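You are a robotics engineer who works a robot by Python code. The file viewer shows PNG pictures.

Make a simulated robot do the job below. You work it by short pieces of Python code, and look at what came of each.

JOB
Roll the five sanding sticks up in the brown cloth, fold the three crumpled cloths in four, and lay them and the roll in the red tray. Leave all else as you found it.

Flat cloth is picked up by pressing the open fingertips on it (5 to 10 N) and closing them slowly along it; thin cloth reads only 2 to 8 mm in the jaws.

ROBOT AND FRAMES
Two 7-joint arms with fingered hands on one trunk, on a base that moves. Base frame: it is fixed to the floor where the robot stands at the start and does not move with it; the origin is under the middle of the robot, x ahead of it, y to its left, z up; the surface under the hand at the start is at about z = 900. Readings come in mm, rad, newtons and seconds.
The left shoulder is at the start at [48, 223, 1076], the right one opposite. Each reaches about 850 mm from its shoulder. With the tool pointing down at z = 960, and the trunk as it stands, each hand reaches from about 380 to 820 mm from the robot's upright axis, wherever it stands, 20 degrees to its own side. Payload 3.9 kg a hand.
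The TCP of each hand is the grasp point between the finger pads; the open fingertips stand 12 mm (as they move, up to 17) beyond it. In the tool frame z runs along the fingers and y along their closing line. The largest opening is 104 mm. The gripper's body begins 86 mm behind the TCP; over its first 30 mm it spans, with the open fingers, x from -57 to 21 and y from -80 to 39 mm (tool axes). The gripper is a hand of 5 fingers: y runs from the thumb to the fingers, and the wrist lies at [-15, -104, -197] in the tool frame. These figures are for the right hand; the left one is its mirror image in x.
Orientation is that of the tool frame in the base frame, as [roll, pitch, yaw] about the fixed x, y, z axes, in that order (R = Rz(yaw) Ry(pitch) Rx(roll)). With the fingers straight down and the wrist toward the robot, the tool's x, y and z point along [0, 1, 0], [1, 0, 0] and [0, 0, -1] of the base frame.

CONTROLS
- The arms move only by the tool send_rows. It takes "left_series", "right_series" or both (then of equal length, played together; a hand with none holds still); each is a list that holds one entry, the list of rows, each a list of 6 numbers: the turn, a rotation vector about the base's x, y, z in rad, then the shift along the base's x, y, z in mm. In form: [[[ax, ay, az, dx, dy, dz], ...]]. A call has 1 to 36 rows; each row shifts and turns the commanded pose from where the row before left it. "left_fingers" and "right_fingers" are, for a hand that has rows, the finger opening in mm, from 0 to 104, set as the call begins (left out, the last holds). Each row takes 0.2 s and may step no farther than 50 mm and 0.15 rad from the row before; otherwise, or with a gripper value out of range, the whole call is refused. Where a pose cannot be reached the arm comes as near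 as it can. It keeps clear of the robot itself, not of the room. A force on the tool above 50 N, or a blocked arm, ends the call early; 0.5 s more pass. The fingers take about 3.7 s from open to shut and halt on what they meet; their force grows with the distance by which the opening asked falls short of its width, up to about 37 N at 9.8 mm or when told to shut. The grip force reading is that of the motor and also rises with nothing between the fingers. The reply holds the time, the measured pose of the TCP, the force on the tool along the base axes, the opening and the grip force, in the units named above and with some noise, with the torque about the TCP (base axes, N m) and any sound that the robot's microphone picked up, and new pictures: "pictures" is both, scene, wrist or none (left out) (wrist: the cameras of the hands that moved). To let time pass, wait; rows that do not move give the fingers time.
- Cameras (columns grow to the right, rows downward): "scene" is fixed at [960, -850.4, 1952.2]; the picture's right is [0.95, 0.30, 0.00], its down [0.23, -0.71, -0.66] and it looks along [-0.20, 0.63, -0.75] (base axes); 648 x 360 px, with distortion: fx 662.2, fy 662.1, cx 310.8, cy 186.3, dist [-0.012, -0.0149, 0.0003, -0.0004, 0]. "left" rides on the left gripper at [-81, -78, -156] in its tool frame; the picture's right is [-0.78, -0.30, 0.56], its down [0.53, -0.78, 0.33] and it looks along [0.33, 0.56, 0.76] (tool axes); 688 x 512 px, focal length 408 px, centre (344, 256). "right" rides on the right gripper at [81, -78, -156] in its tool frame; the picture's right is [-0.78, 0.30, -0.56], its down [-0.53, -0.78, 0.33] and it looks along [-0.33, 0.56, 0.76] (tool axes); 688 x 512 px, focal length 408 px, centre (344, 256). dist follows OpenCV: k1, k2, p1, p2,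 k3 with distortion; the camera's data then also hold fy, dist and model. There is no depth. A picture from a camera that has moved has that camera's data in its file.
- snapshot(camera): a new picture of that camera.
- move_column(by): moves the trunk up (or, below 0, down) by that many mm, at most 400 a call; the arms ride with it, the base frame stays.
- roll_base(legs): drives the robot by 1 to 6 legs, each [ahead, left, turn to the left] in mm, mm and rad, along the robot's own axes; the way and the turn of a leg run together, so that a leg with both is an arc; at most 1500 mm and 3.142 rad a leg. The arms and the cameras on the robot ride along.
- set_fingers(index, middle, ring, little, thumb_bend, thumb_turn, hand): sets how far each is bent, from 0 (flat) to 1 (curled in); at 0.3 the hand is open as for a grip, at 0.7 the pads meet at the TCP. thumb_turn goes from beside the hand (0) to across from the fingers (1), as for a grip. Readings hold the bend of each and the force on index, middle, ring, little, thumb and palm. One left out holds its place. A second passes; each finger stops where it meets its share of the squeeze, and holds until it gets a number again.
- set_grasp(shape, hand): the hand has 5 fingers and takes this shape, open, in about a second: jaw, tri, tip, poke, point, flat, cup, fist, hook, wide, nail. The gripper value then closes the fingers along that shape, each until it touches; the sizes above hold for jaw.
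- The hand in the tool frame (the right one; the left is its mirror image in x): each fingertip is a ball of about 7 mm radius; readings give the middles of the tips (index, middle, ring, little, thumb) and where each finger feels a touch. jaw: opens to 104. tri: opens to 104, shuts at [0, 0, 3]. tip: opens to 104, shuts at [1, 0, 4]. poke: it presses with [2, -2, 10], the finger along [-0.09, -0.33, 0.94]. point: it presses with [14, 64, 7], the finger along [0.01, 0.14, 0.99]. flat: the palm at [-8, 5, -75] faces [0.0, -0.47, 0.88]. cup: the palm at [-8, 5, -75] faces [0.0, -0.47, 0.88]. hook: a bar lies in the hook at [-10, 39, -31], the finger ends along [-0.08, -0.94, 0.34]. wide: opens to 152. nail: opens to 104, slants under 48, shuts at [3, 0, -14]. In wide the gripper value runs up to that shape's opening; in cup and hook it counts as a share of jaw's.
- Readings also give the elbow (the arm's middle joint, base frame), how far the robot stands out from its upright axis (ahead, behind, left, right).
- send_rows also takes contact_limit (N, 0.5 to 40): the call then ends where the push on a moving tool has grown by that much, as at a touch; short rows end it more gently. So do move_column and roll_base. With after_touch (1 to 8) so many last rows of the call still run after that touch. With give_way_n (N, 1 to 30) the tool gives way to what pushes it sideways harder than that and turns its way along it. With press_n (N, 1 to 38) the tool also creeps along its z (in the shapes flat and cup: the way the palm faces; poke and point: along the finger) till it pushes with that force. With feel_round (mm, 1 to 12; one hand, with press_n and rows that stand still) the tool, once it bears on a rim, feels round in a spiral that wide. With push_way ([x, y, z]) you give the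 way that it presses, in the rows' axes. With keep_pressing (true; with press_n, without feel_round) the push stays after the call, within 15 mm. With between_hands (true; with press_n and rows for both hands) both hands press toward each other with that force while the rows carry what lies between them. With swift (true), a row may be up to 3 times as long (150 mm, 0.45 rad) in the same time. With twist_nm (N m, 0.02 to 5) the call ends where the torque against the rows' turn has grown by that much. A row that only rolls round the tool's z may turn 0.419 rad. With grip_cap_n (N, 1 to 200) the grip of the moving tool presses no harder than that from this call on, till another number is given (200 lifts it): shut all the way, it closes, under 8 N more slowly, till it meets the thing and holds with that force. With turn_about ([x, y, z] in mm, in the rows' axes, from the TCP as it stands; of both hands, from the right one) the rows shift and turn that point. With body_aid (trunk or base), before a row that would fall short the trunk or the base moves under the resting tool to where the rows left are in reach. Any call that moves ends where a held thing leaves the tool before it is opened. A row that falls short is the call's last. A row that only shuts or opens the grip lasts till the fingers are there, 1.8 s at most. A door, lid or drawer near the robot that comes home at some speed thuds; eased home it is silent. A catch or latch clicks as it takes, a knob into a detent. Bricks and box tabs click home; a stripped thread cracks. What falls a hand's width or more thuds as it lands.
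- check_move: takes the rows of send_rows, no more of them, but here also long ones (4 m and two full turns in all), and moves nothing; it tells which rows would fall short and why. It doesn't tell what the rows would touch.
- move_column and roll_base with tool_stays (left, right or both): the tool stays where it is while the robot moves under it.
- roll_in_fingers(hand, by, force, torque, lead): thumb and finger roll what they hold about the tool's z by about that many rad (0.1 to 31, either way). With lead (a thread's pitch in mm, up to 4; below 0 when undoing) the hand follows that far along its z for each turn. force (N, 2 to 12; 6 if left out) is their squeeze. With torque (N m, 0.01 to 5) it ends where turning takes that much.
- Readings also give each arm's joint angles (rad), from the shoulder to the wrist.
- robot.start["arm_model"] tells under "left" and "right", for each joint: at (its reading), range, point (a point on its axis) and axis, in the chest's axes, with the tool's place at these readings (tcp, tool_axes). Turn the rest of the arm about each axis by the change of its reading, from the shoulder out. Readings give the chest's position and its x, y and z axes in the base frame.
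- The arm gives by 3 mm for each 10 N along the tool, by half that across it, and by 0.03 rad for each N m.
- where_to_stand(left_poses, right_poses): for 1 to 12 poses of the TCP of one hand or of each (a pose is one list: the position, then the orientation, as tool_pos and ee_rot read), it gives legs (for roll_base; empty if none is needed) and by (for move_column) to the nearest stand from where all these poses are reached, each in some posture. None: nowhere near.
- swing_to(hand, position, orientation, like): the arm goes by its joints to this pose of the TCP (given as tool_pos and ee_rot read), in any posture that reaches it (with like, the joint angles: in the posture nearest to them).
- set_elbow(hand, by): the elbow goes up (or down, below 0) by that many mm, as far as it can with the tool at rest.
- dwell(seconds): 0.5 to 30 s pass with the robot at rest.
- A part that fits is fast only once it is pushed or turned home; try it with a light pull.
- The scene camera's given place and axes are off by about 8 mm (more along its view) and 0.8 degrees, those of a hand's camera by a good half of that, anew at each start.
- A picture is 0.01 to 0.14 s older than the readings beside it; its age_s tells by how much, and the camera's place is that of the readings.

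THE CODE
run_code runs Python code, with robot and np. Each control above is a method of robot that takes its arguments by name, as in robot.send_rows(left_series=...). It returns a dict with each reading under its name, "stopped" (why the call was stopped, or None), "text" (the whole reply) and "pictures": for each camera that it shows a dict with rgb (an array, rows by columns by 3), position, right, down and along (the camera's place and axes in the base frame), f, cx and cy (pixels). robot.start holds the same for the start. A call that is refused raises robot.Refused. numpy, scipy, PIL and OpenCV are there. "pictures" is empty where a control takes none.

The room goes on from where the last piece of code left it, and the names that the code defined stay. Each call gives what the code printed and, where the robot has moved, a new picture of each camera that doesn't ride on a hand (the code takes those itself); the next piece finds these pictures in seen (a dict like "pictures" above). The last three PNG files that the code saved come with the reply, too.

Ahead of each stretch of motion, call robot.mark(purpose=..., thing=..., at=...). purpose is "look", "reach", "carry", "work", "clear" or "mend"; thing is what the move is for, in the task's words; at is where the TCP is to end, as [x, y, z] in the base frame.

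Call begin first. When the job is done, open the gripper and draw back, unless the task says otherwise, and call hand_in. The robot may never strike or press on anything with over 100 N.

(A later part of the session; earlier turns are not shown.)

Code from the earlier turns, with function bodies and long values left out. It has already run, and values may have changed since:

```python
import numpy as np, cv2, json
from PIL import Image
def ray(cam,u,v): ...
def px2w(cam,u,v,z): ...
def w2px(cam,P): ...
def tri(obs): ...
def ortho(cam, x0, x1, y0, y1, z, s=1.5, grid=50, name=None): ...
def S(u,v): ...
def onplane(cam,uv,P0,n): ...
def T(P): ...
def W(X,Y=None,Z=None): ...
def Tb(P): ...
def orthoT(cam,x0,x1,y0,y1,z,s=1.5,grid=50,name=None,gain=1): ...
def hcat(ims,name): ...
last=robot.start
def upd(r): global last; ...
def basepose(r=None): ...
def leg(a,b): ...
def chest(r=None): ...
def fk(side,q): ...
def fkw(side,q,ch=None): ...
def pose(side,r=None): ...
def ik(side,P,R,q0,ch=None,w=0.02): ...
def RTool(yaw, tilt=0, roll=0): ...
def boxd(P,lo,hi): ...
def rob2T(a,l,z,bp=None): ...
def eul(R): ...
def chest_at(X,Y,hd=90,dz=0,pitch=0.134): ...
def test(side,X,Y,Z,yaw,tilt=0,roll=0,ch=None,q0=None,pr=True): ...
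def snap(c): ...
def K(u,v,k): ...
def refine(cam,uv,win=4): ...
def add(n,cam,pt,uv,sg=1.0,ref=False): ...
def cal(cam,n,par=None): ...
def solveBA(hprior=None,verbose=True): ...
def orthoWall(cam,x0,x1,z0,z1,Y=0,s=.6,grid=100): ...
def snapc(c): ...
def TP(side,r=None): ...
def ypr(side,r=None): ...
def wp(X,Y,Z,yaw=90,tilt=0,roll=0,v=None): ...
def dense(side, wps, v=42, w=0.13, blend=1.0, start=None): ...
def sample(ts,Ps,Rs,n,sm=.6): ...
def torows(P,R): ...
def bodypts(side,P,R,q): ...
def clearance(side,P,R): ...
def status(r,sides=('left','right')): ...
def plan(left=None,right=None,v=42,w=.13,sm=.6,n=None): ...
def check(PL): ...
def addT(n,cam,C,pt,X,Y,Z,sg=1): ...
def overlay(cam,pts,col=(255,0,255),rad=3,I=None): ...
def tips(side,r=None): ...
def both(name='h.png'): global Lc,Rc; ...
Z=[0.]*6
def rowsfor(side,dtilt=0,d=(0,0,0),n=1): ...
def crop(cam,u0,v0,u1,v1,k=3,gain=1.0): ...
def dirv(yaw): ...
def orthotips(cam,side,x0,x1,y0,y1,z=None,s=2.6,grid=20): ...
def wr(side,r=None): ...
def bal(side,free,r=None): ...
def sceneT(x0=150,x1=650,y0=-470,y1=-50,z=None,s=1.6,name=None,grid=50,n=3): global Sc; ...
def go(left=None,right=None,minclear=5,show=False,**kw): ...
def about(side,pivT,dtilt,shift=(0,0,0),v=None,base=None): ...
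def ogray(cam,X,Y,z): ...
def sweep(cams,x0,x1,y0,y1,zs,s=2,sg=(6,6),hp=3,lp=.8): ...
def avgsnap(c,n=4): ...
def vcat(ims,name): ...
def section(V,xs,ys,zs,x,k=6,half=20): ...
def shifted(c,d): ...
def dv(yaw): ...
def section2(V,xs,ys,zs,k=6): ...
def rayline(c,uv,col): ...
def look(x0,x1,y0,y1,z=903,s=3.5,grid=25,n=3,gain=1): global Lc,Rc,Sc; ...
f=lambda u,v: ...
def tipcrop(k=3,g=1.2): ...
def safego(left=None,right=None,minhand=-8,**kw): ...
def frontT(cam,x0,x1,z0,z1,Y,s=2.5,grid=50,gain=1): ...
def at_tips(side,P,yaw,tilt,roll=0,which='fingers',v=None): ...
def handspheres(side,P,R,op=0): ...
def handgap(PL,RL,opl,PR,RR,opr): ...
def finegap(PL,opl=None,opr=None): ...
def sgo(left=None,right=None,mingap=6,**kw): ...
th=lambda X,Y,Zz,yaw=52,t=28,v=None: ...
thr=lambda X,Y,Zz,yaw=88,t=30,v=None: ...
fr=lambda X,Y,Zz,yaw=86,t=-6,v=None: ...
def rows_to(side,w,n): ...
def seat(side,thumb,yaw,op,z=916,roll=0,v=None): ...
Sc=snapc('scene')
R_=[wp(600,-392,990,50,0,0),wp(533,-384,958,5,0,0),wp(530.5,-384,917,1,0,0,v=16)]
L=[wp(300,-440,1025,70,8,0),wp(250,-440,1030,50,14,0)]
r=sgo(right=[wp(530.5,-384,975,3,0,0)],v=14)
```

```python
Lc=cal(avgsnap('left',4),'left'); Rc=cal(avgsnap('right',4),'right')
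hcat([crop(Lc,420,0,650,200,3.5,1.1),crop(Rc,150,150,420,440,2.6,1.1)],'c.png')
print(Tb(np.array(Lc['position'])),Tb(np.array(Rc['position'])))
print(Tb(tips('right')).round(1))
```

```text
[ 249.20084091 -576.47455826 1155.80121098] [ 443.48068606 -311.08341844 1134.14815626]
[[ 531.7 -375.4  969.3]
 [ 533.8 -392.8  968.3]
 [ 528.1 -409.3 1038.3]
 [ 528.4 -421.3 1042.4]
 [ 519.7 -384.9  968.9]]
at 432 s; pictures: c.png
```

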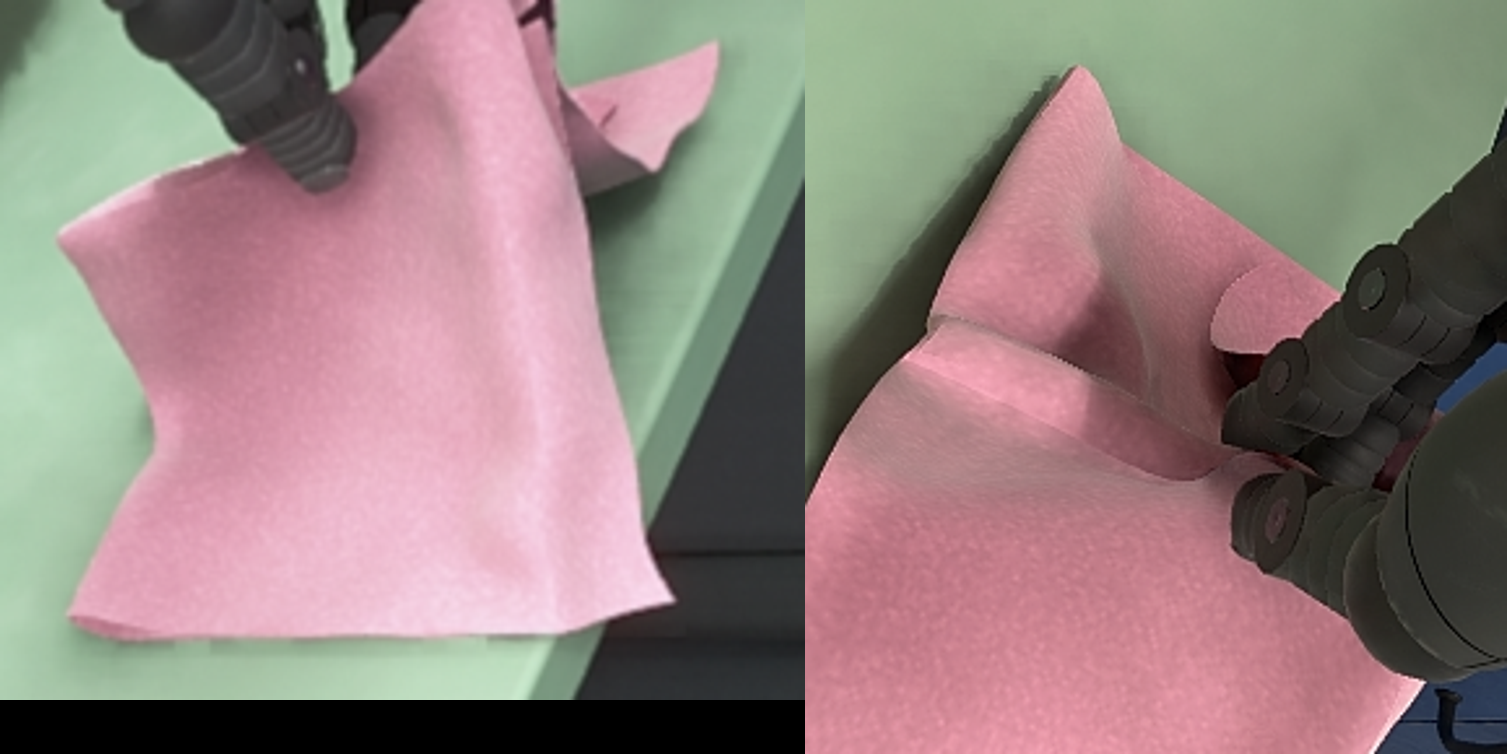

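```python
path=[wp(528,-392,1020,12),wp(510,-435,1048,45),wp(480,-497,1045,80),wp(470,-502,1020,90)]
print(go(right=path,dry=True))
robot.mark(purpose='work',thing='pink cloth',at=W(470,-502,1020).tolist())
r=sgo(right=path,v=26,w=.10)
upd(robot.dwell(seconds=0.8)) if False else None
look(350,600,-560,-380,z=950,s=3)
hcat([crop(Lc,330,0,688,300,2.2,1.1),crop(Rc,150,200,500,512,2.2,1.1)],'c.png')
```

```text
right rows 14 near {'shelf': (39, 'cam', 2)} ikerr 0.0 q [ 2.45  0.8  -1.81  2.34 -1.64  1.4  -1.6 ]
hands apart (88, 'cam', 'cam', 11)
every row is in reach
right fingertips at the last pose, as now bent (base frame): [[731.0, -329.0, 1015.0], [749.0, -331.0, 1015.0], [763.0, -341.0, 1085.0], [775.0, -343.0, 1089.0], [737.0, -343.0, 1016.0]]
None
right T [ 469.5 -501.5 1019.4] ypr [90.  -0.3  0. ] F [0.3, 0.3, 0.1] w 0.0 g 25.2 ff [0.1, 0.0, 0.0, 0.1, 0.0, 0.0]
t 436.0 stopped None ["right joints allow a turn about the tool's z of: [5.236, -1.047]"]
at 437 s; pictures: scene, h.png, o.png, c.png
```

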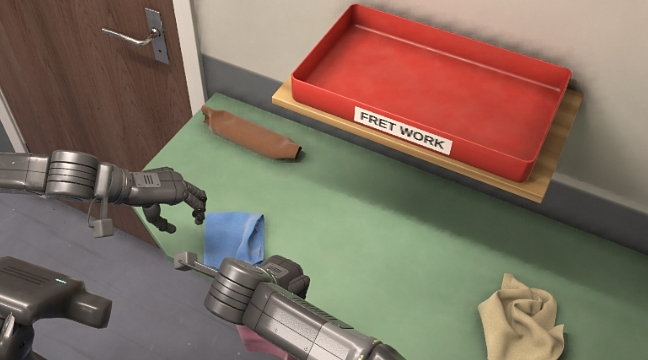

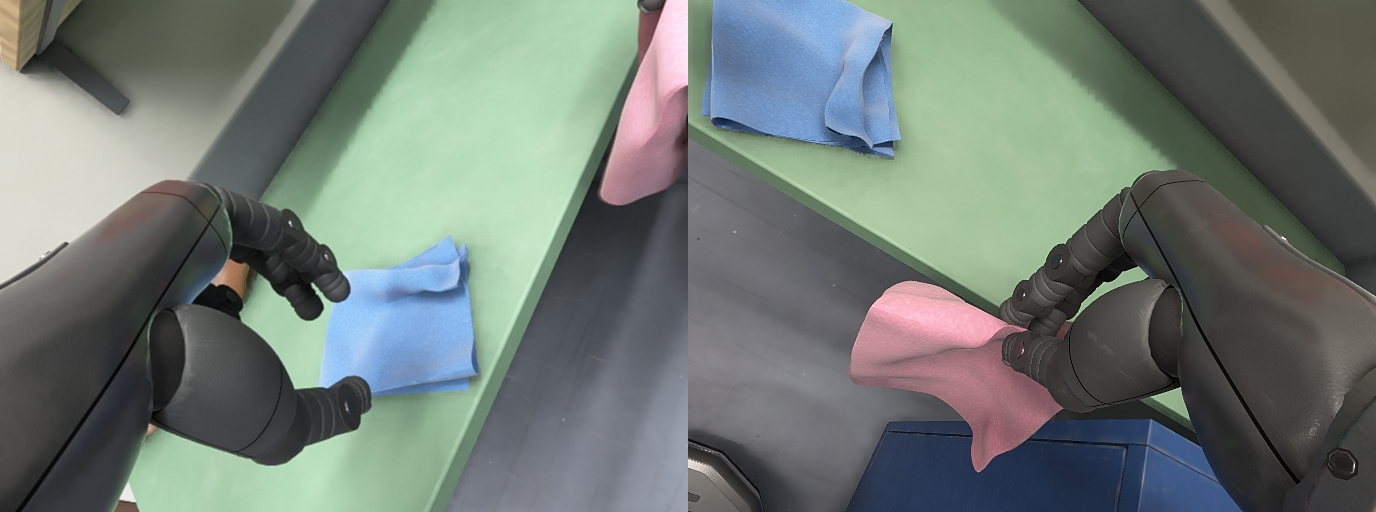

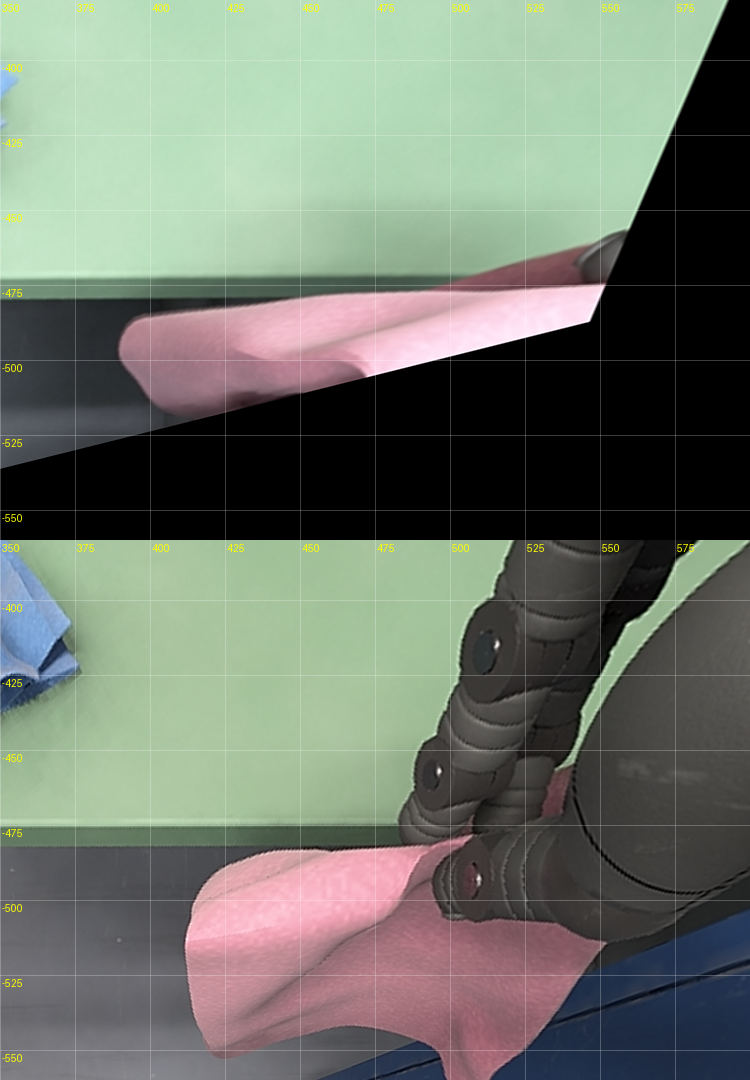

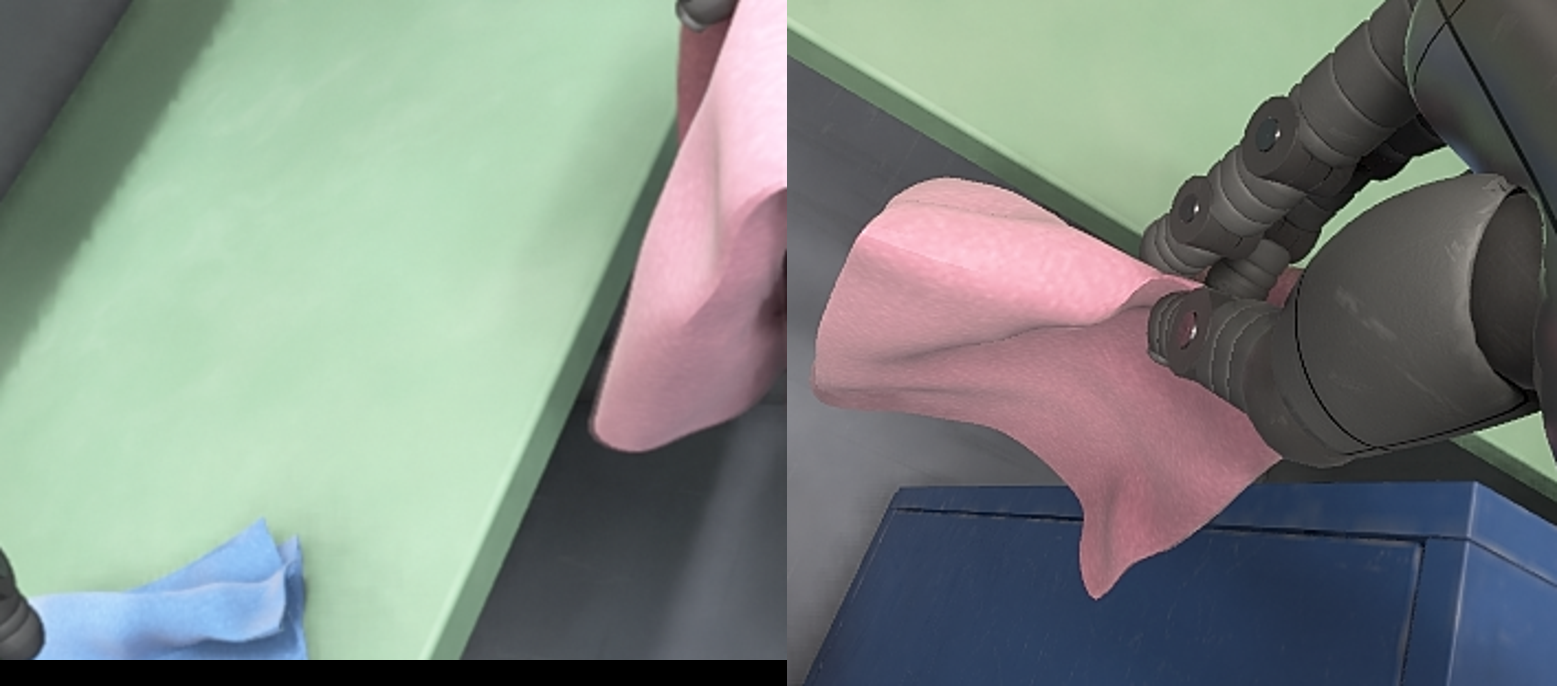

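```python
path=[wp(470,-497,968,90,0),wp(470,-470,930,90,-5),wp(470,-430,921,90,-10),wp(468,-270,921,90,-8)]
print(go(right=path,dry=True))
robot.mark(purpose='work',thing='pink cloth',at=W(468,-270,921).tolist())
r=sgo(right=path,v=22,w=.08)
look(330,620,-480,-220,z=906,s=3)
print([l for l in r['text'].split('\n') if l.startswith(('stands','trunk','chest','robot'))])
```

```text
right rows 10 near {} ikerr 0.0 q [ 2.03  0.48 -1.93  1.4  -1.67  1.11 -2.16]
hands apart (86, 'cam', 'cam', 0)
every row is in reach
right fingertips at the last pose, as now bent (base frame): [[773.0, -102.0, 917.0], [791.0, -104.0, 917.0], [807.0, -105.0, 987.0], [819.0, -106.0, 991.0], [779.0, -116.0, 919.0]]
None
right T [ 468.  -270.   920.6] ypr [89.9 -8.   0. ] F [0.1, 0.0, 0.0] w 0.0 g 24.8 ff [0.0, 0.1, 0.0, 0.0, 0.0, 0.0]
t 440.0 stopped None ["right joints allow a turn about the tool's z of: [1.571, -0.524]"]
['trunk travel left (down, up): [-201.0, 190.0]', 'robot x, y, heading: [537.8, -691.0, 1.377]', 'stands out: [680.0, 410.0, 540.0, 430.0]', 'chest position: [540.3, -682.0, 1084.1]', 'chest axes: [[0.1875, 0.9733, -0.1323], [-0.982, 0.1891, -0.0004], [0.0246, 0.13, 0.9912]]']
at 440 s; pictures: scene, h.png, o.png
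```

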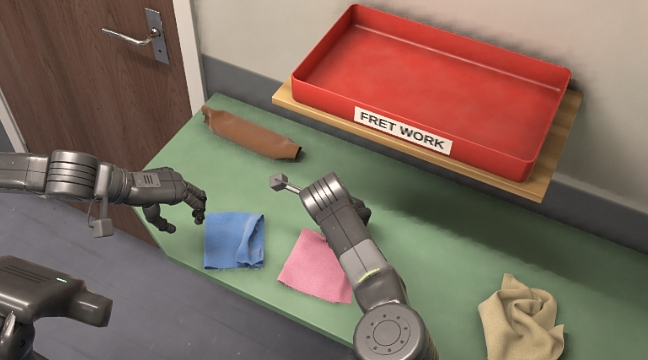

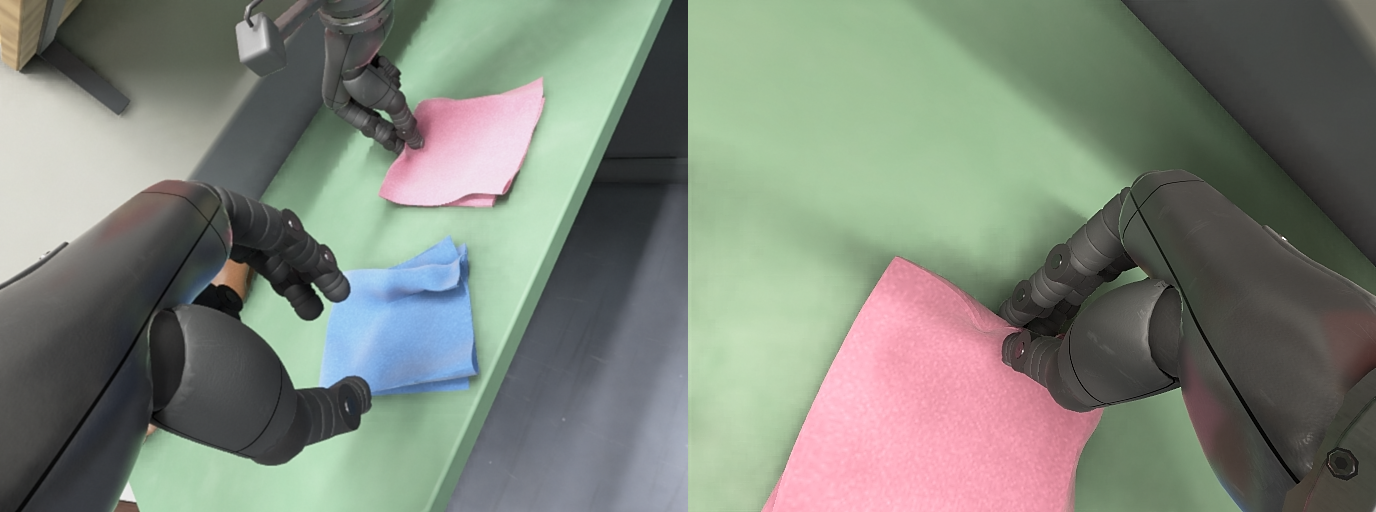

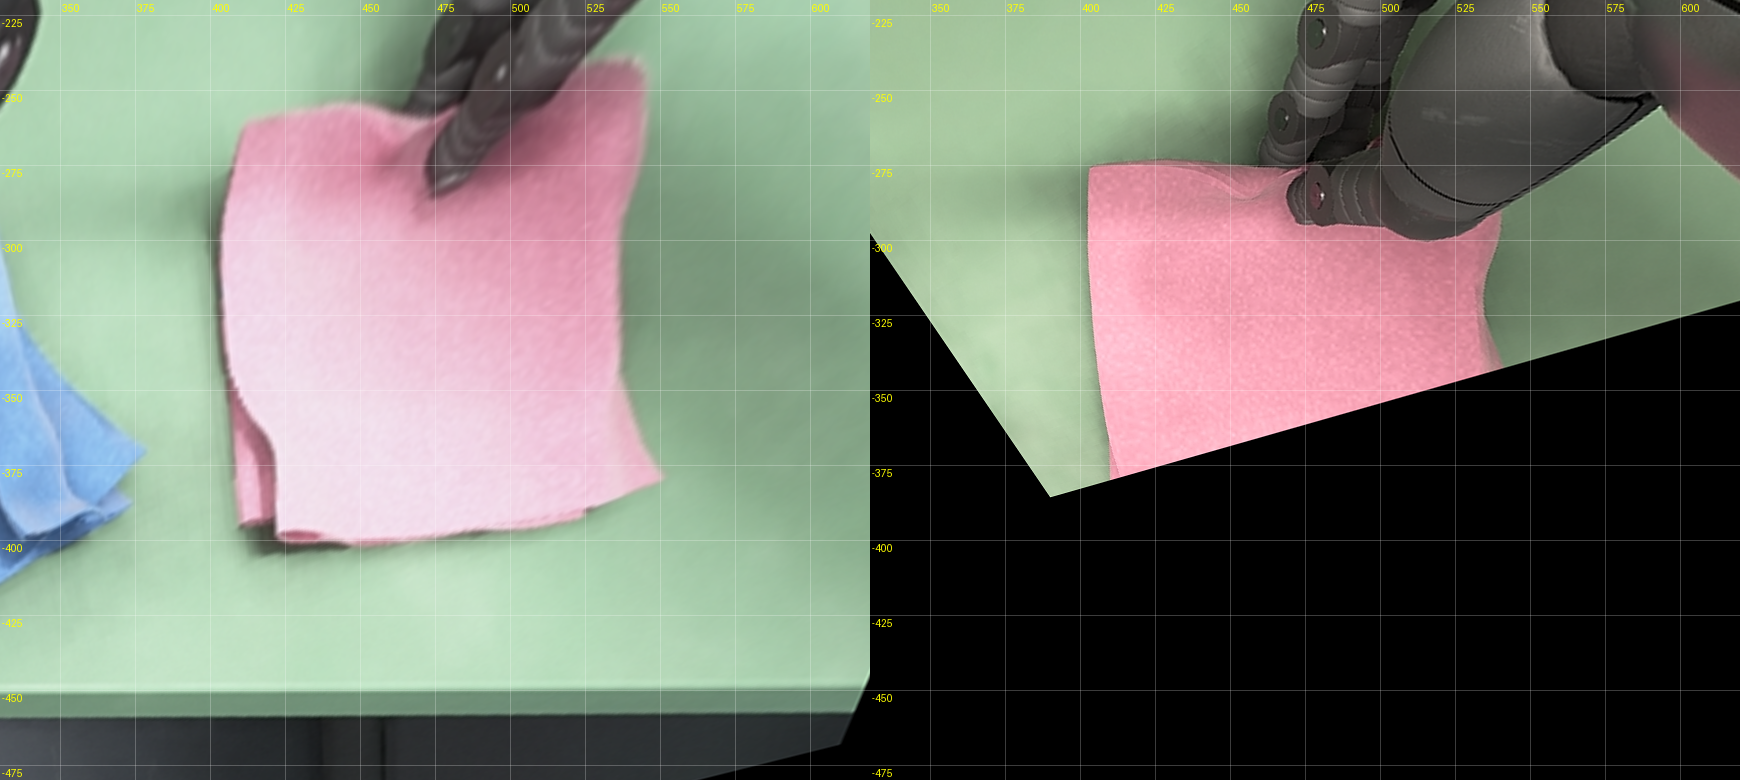

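```python
status(last)
Lc=cal(avgsnap('left',4),'left')
crop(Lc,360,60,570,230,6,1.0).save('c.png')
for w_ in [(450,-90,922,90,8),(445,-80,923,90,12),(445,-72,923,90,15)]:
    path=[wp(460,-180,921,90,-3),wp(*w_)]
    print(w_); go(right=path,dry=True)
```

```text
left T [ 250.  -439.8 1030.4] ypr [49.7 14.   0.1] F [-1.0, 0.4, -1.1] w 33.1 g 0.1 ff [0.0, 0.0, 0.0, 0.0, 0.0, 0.0]
right T [ 468.  -270.   920.6] ypr [89.9 -8.   0. ] F [0.1, 0.0, 0.0] w 0.0 g 24.8 ff [0.0, 0.1, 0.0, 0.0, 0.0, 0.0]
t 440.0 stopped None ["right joints allow a turn about the tool's z of: [1.571, -0.524]"]
(450, -90, 922, 90, 8)
right rows 7 near {'shelf': (35, 'wrist', 3)} ikerr 0.1 q [ 1.77 -0.04 -1.82  0.25 -1.58  0.83 -2.76]
hands apart (120, 'knuck', 'cam', 0)
every row is in reach
right fingertips at the last pose, as now bent (base frame): [[789.0, 80.0, 918.0], [807.0, 77.0, 919.0], [819.0, 58.0, 987.0], [831.0, 55.0, 991.0], [795.0, 65.0, 918.0]]
(445, -80, 923, 90, 12)
right rows 7 near {'shelf': (35, 'wrist', 3)} ikerr 0.1 q [ 1.77 -0.02 -1.85  0.32 -1.64  0.75 -2.66]
hands apart (121, 'knuck', 'cam', 0)
every row is in reach
right fingertips at the last pose, as now bent (base frame): [[786.0, 91.0, 920.0], [804.0, 88.0, 920.0], [815.0, 64.0, 987.0], [827.0, 61.0, 991.0], [792.0, 76.0, 918.0]]
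(445, -72, 923, 90, 15)
right rows 7 near {'shelf': (35, 'wrist', 3), 'wall': (39, 'knuck', 7)} ikerr 0.1 q [ 1.77 -0.01 -1.88  0.35 -1.68  0.69 -2.6 ]
hands apart (121, 'knuck', 'cam', 0)
every row is in reach
right fingertips at the last pose, as now bent (base frame): [[788.0, 99.0, 920.0], [805.0, 96.0, 920.0], [816.0, 69.0, 986.0], [828.0, 65.0, 989.0], [794.0, 85.0, 917.0]]
at 440 s; pictures: scene, c.png
```

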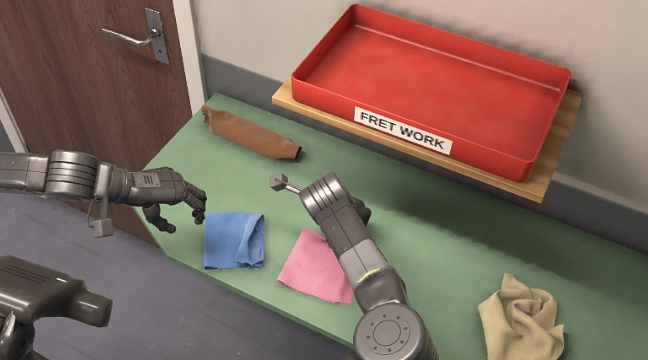

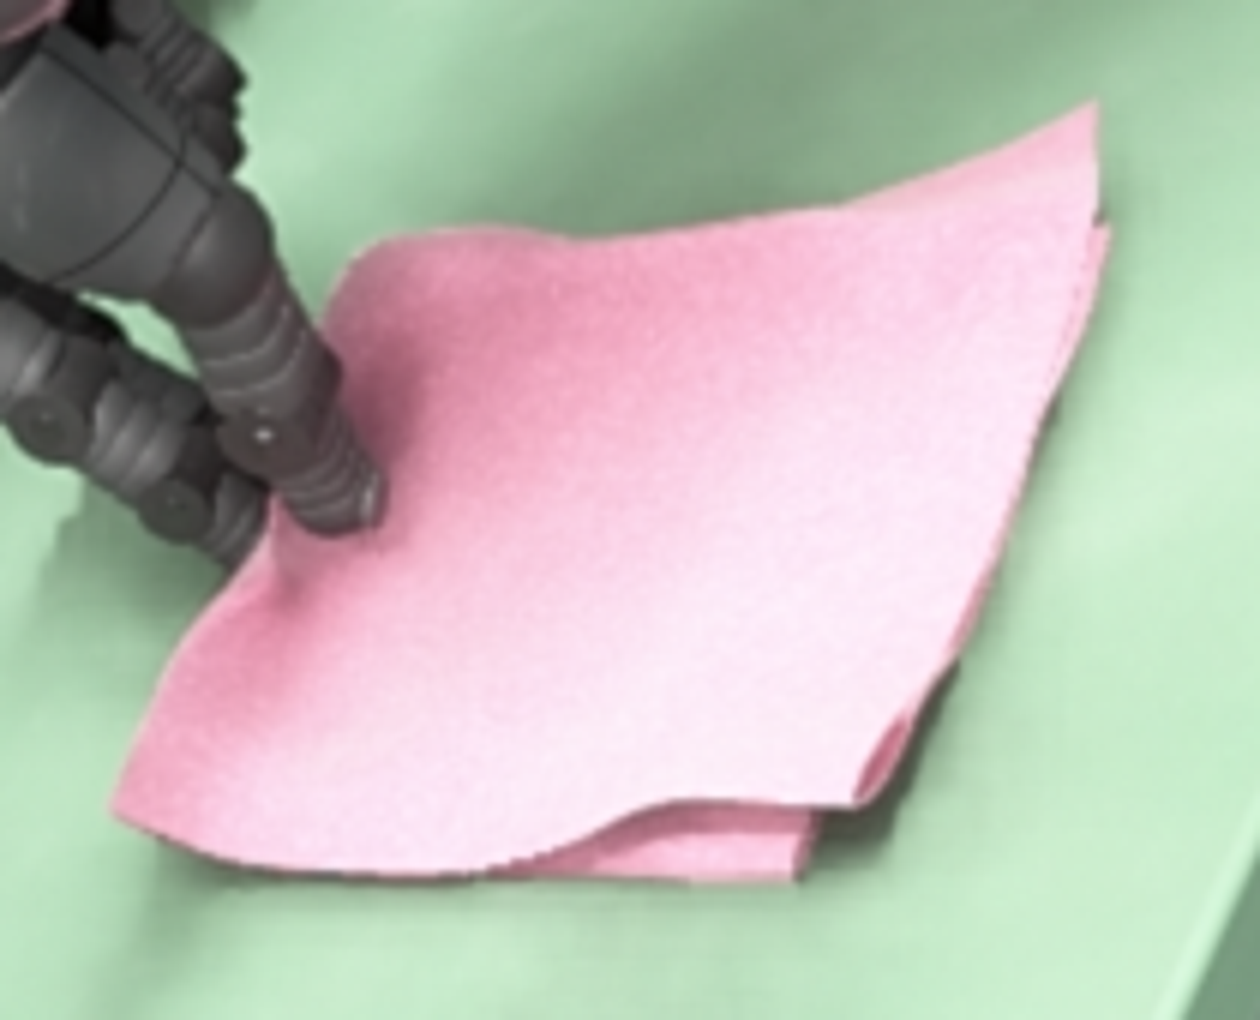

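```python
robot.mark(purpose='carry',thing='pink cloth',at=W(445,-82,922).tolist())
r=sgo(right=[wp(458,-180,921,90,-3),wp(445,-82,922,90,11)],v=30,w=.08)
robot.mark(purpose='clear',thing='pink cloth',at=W(445,-70,932).tolist())
r=sgo(right=[wp(445,-70,932,90,16)],rf=32,n=7)
look(330,620,-260,-20,z=908,s=3,gain=1.2)
```

```text
right T [444.8 -81.2 921.6] ypr [90.1 10.9 -0.2] F [0.1, 0.0, 0.2] w 0.0 g 25.5 ff [0.1, 0.0, 0.0, 0.1, 0.1, 0.0]
t 442.4 stopped None ["right joints allow a turn about the tool's z of: [0.0, 0.0]"]
right T [444.9 -70.6 932.3] ypr [89.8 16.2  0.2] F [-0.1, 0.1, -0.5] w 33.6 g 0.1 ff [0.1, 0.0, 0.1, 0.0, 0.0, 0.0]
t 445.0 stopped None ["right joints allow a turn about the tool's z of: [0.175, -0.175]"]
at 445 s; pictures: scene, h.png, o.png
```

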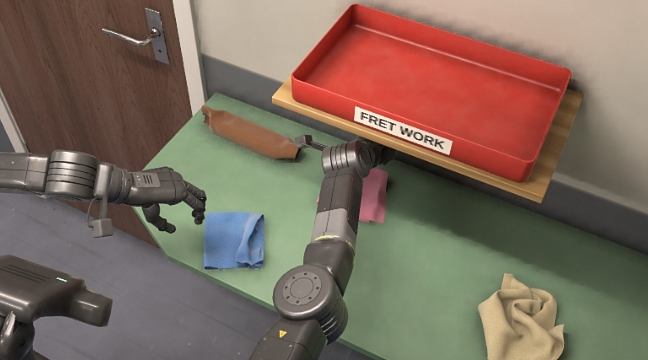

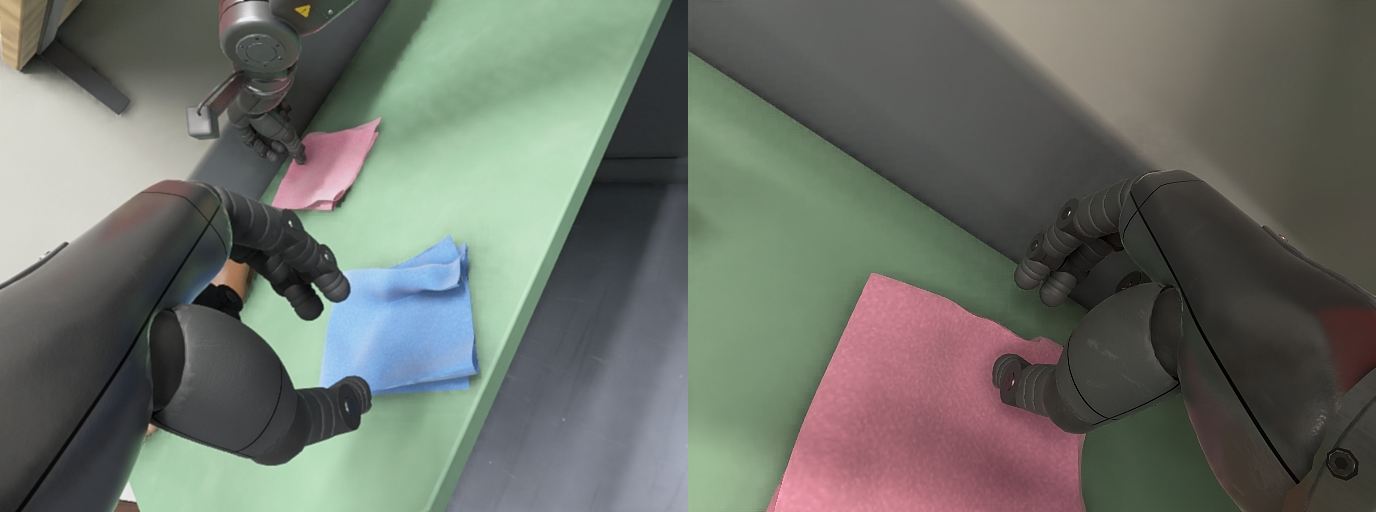

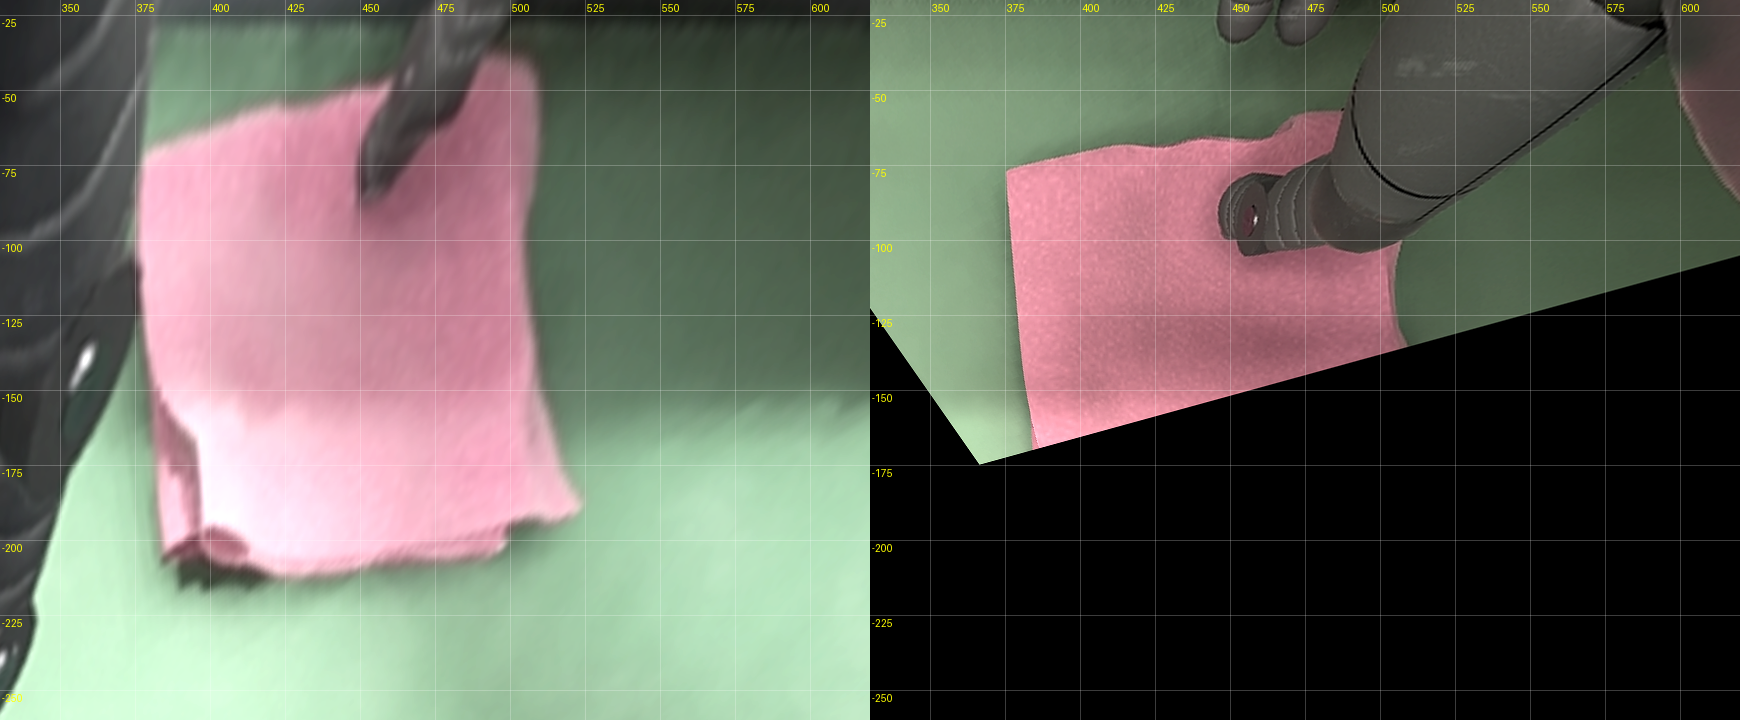

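```python
status(last)
I=sceneT(720,970,-420,-140,z=910,s=4,grid=25,n=8)
hcat([I,crop(Sc,465,260,580,360,8,1.1)],'s.png')
for a in [(640,-370,985,20),(660,-340,985,30),(787,-185,916,80),(787,-185,916,60),(787,-185,916,30),(830,-400,916,60),(830,-400,916,20),(830,-400,916,0),(905,-240,916,60),(905,-240,916,30),(765,-270,916,30),(765,-270,916,70)]:
    test('right',*a,q0=[2.03,0.48,-1.93,1.4,-1.67,1.11,-2.16])
```

```text
left T [ 249.5 -439.7 1030.4] ypr [49.8 14.   0.1] F [-1.3, 0.4, -1.6] w 33.1 g 0.1 ff [0.1, 0.1, 0.1, 0.0, 0.0, 0.0]
right T [444.9 -70.6 932.3] ypr [89.8 16.2  0.2] F [-0.1, 0.1, -0.5] w 33.6 g 0.1 ff [0.1, 0.0, 0.1, 0.0, 0.0, 0.0]
t 445.0 stopped None ["right joints allow a turn about the tool's z of: [0.175, -0.175]"]
right (640, -370, 985, 20, 0, 0) [ 2.34  0.71 -2.12  1.75 -1.68  1.73 -1.05] err 0.0 0.0 elbow [ 763. -628. 1225.] wrist [ 547. -420. 1182.]
right (660, -340, 985, 30, 0, 0) [ 2.29  0.77 -2.08  1.68 -1.79  1.63 -1.29] err 0.0 0.0 elbow [ 777. -632. 1209.] wrist [ 577. -405. 1182.]
right (787, -185, 916, 80, 0, 0) [ 1.87  0.75 -1.84  0.8  -1.53  0.92 -2.89] err 0.0 0.0 elbow [ 771. -593. 1116.] wrist [ 784. -290. 1113.]
right (787, -185, 916, 60, 0, 0) [ 1.93  0.7  -1.98  0.85 -1.7   0.99 -2.37] err 0.0 0.0 elbow [ 758. -585. 1131.] wrist [ 748. -283. 1113.]
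right (787, -185, 916, 30, 0, 0) [ 1.91  0.51 -2.06  0.64 -1.76  1.23 -1.89] err 0.0 0.0 elbow [ 707. -553. 1130.] wrist [ 704. -250. 1113.]
right (830, -400, 916, 60, 0, 0) [ 2.12  1.45 -1.92  1.83 -2.03  1.23 -2.16] err 0.0 0.0 elbow [ 884. -786. 1098.] wrist [ 791. -498. 1113.]
right (830, -400, 916, 20, 0, 0) [ 2.17  1.22 -2.05  1.76 -2.06  1.61 -1.42] err 0.0 0.0 elbow [ 863. -725. 1129.] wrist [ 737. -450. 1113.]
right (830, -400, 916, 0, 0, 0) [ 2.19  1.09 -2.12  1.64 -1.94  1.74 -1.11] err 0.0 0.0 elbow [ 844. -692. 1148.] wrist [ 726. -415. 1113.]
right (905, -240, 916, 60, 0, 0) [ 1.94  0.93 -1.96  0.85 -1.64  0.94 -2.62] err 0.0 0.0 elbow [ 813. -636. 1123.] wrist [ 866. -338. 1113.]
right (905, -240, 916, 30, 0, 0) [ 1.96  0.79 -2.08  0.78 -1.79  1.15 -2.02] err 0.0 0.0 elbow [ 781. -605. 1133.] wrist [ 822. -305. 1113.]
right (765, -270, 916, 30, 0, 0) [ 2.09  0.8  -2.12  1.32 -1.9   1.36 -1.55] err 0.0 0.0 elbow [ 785. -616. 1161.] wrist [ 682. -335. 1113.]
right (765, -270, 916, 70, 0, 0) [ 2.07  1.01 -2.02  1.42 -1.84  1.   -2.27] err 0.0 0.0 elbow [ 829. -663. 1140.] wrist [ 743. -373. 1113.]
at 445 s; pictures: s.png
```

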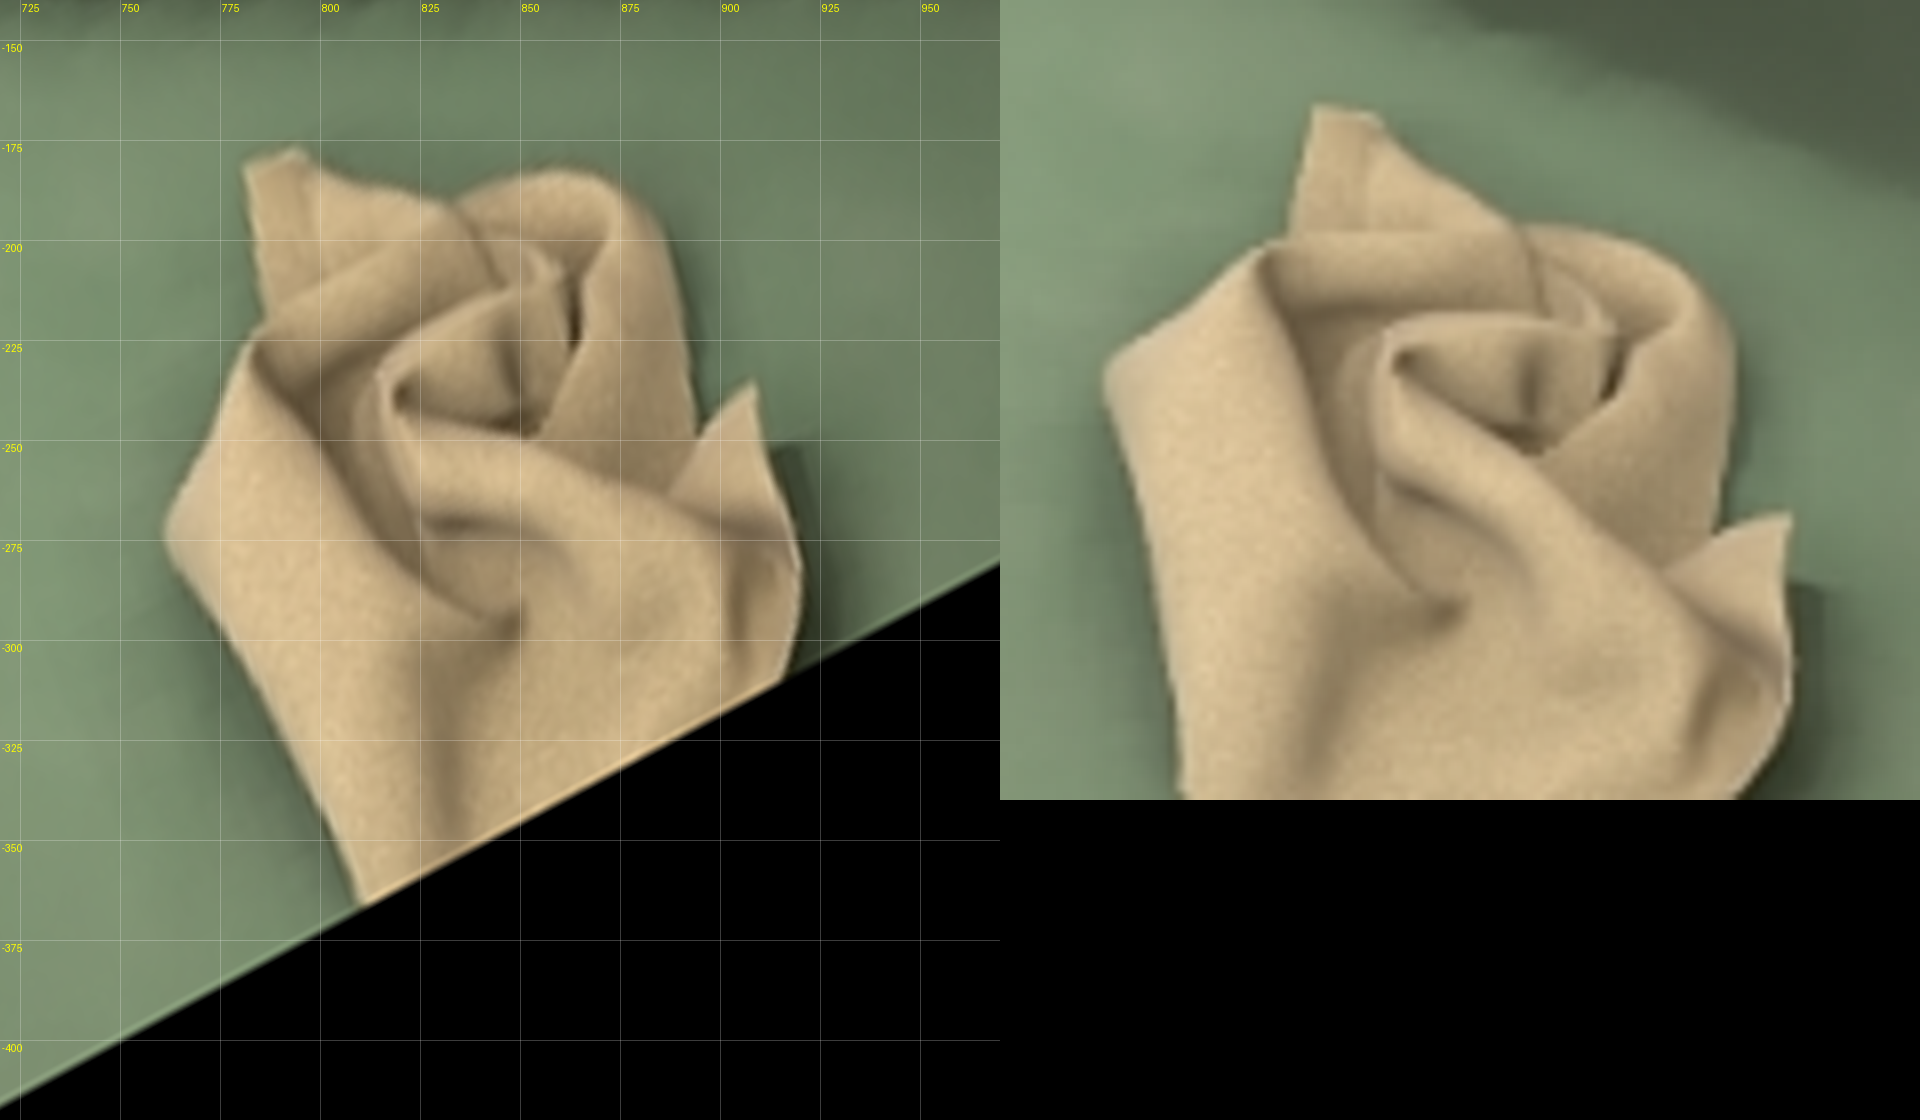

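```python
path=[wp(455,-100,950,90,17),wp(540,-240,952,75,8),wp(650,-350,975,45,0),wp(745,-400,985,20,0)]
go(right=path,dry=True)
robot.mark(purpose='reach',thing='yellow cloth',at=W(745,-400,985).tolist())
r=sgo(right=path,v=42,w=.12)
Rc=cal(avgsnap('right',4),'right'); RcY=Rc
Image.fromarray(Rc['rgb']).resize((1376,1024),Image.BICUBIC).save('h.png')
hcat([orthoT(Rc,720,970,-440,-140,910,s=3.5,grid=25,gain=1.1),sceneT(720,970,-440,-140,z=910,s=3.5,grid=25)],'o.png')
print(r['right_elbow'] if 'right_elbow' in r else [k for k in r])
```

```text
right rows 15 near {} ikerr 0.1 q [ 2.42  1.02 -2.17  1.83 -1.83  1.73 -1.26]
hands apart (164, 'knuck', 'cam', 4)
every row is in reach
right fingertips at the last pose, as now bent (base frame): [[1052.0, -272.0, 981.0], [1054.0, -288.0, 981.0], [1027.0, -309.0, 1040.0], [1028.0, -321.0, 1047.0], [1006.0, -288.0, 982.0]]
right T [ 745.9 -400.1  984.8] ypr [20.1  0.2 -0. ] F [0.3, 0.0, 0.1] w 33.4 g 0.1 ff [0.1, 0.0, 0.0, 0.0, 0.1, 0.1]
t 449.1 stopped None ["right joints allow a turn about the tool's z of: [1.571, -1.396]"]
[1059.0, -590.0, 1194.0]
at 449 s; pictures: scene, h.png, o.png
```

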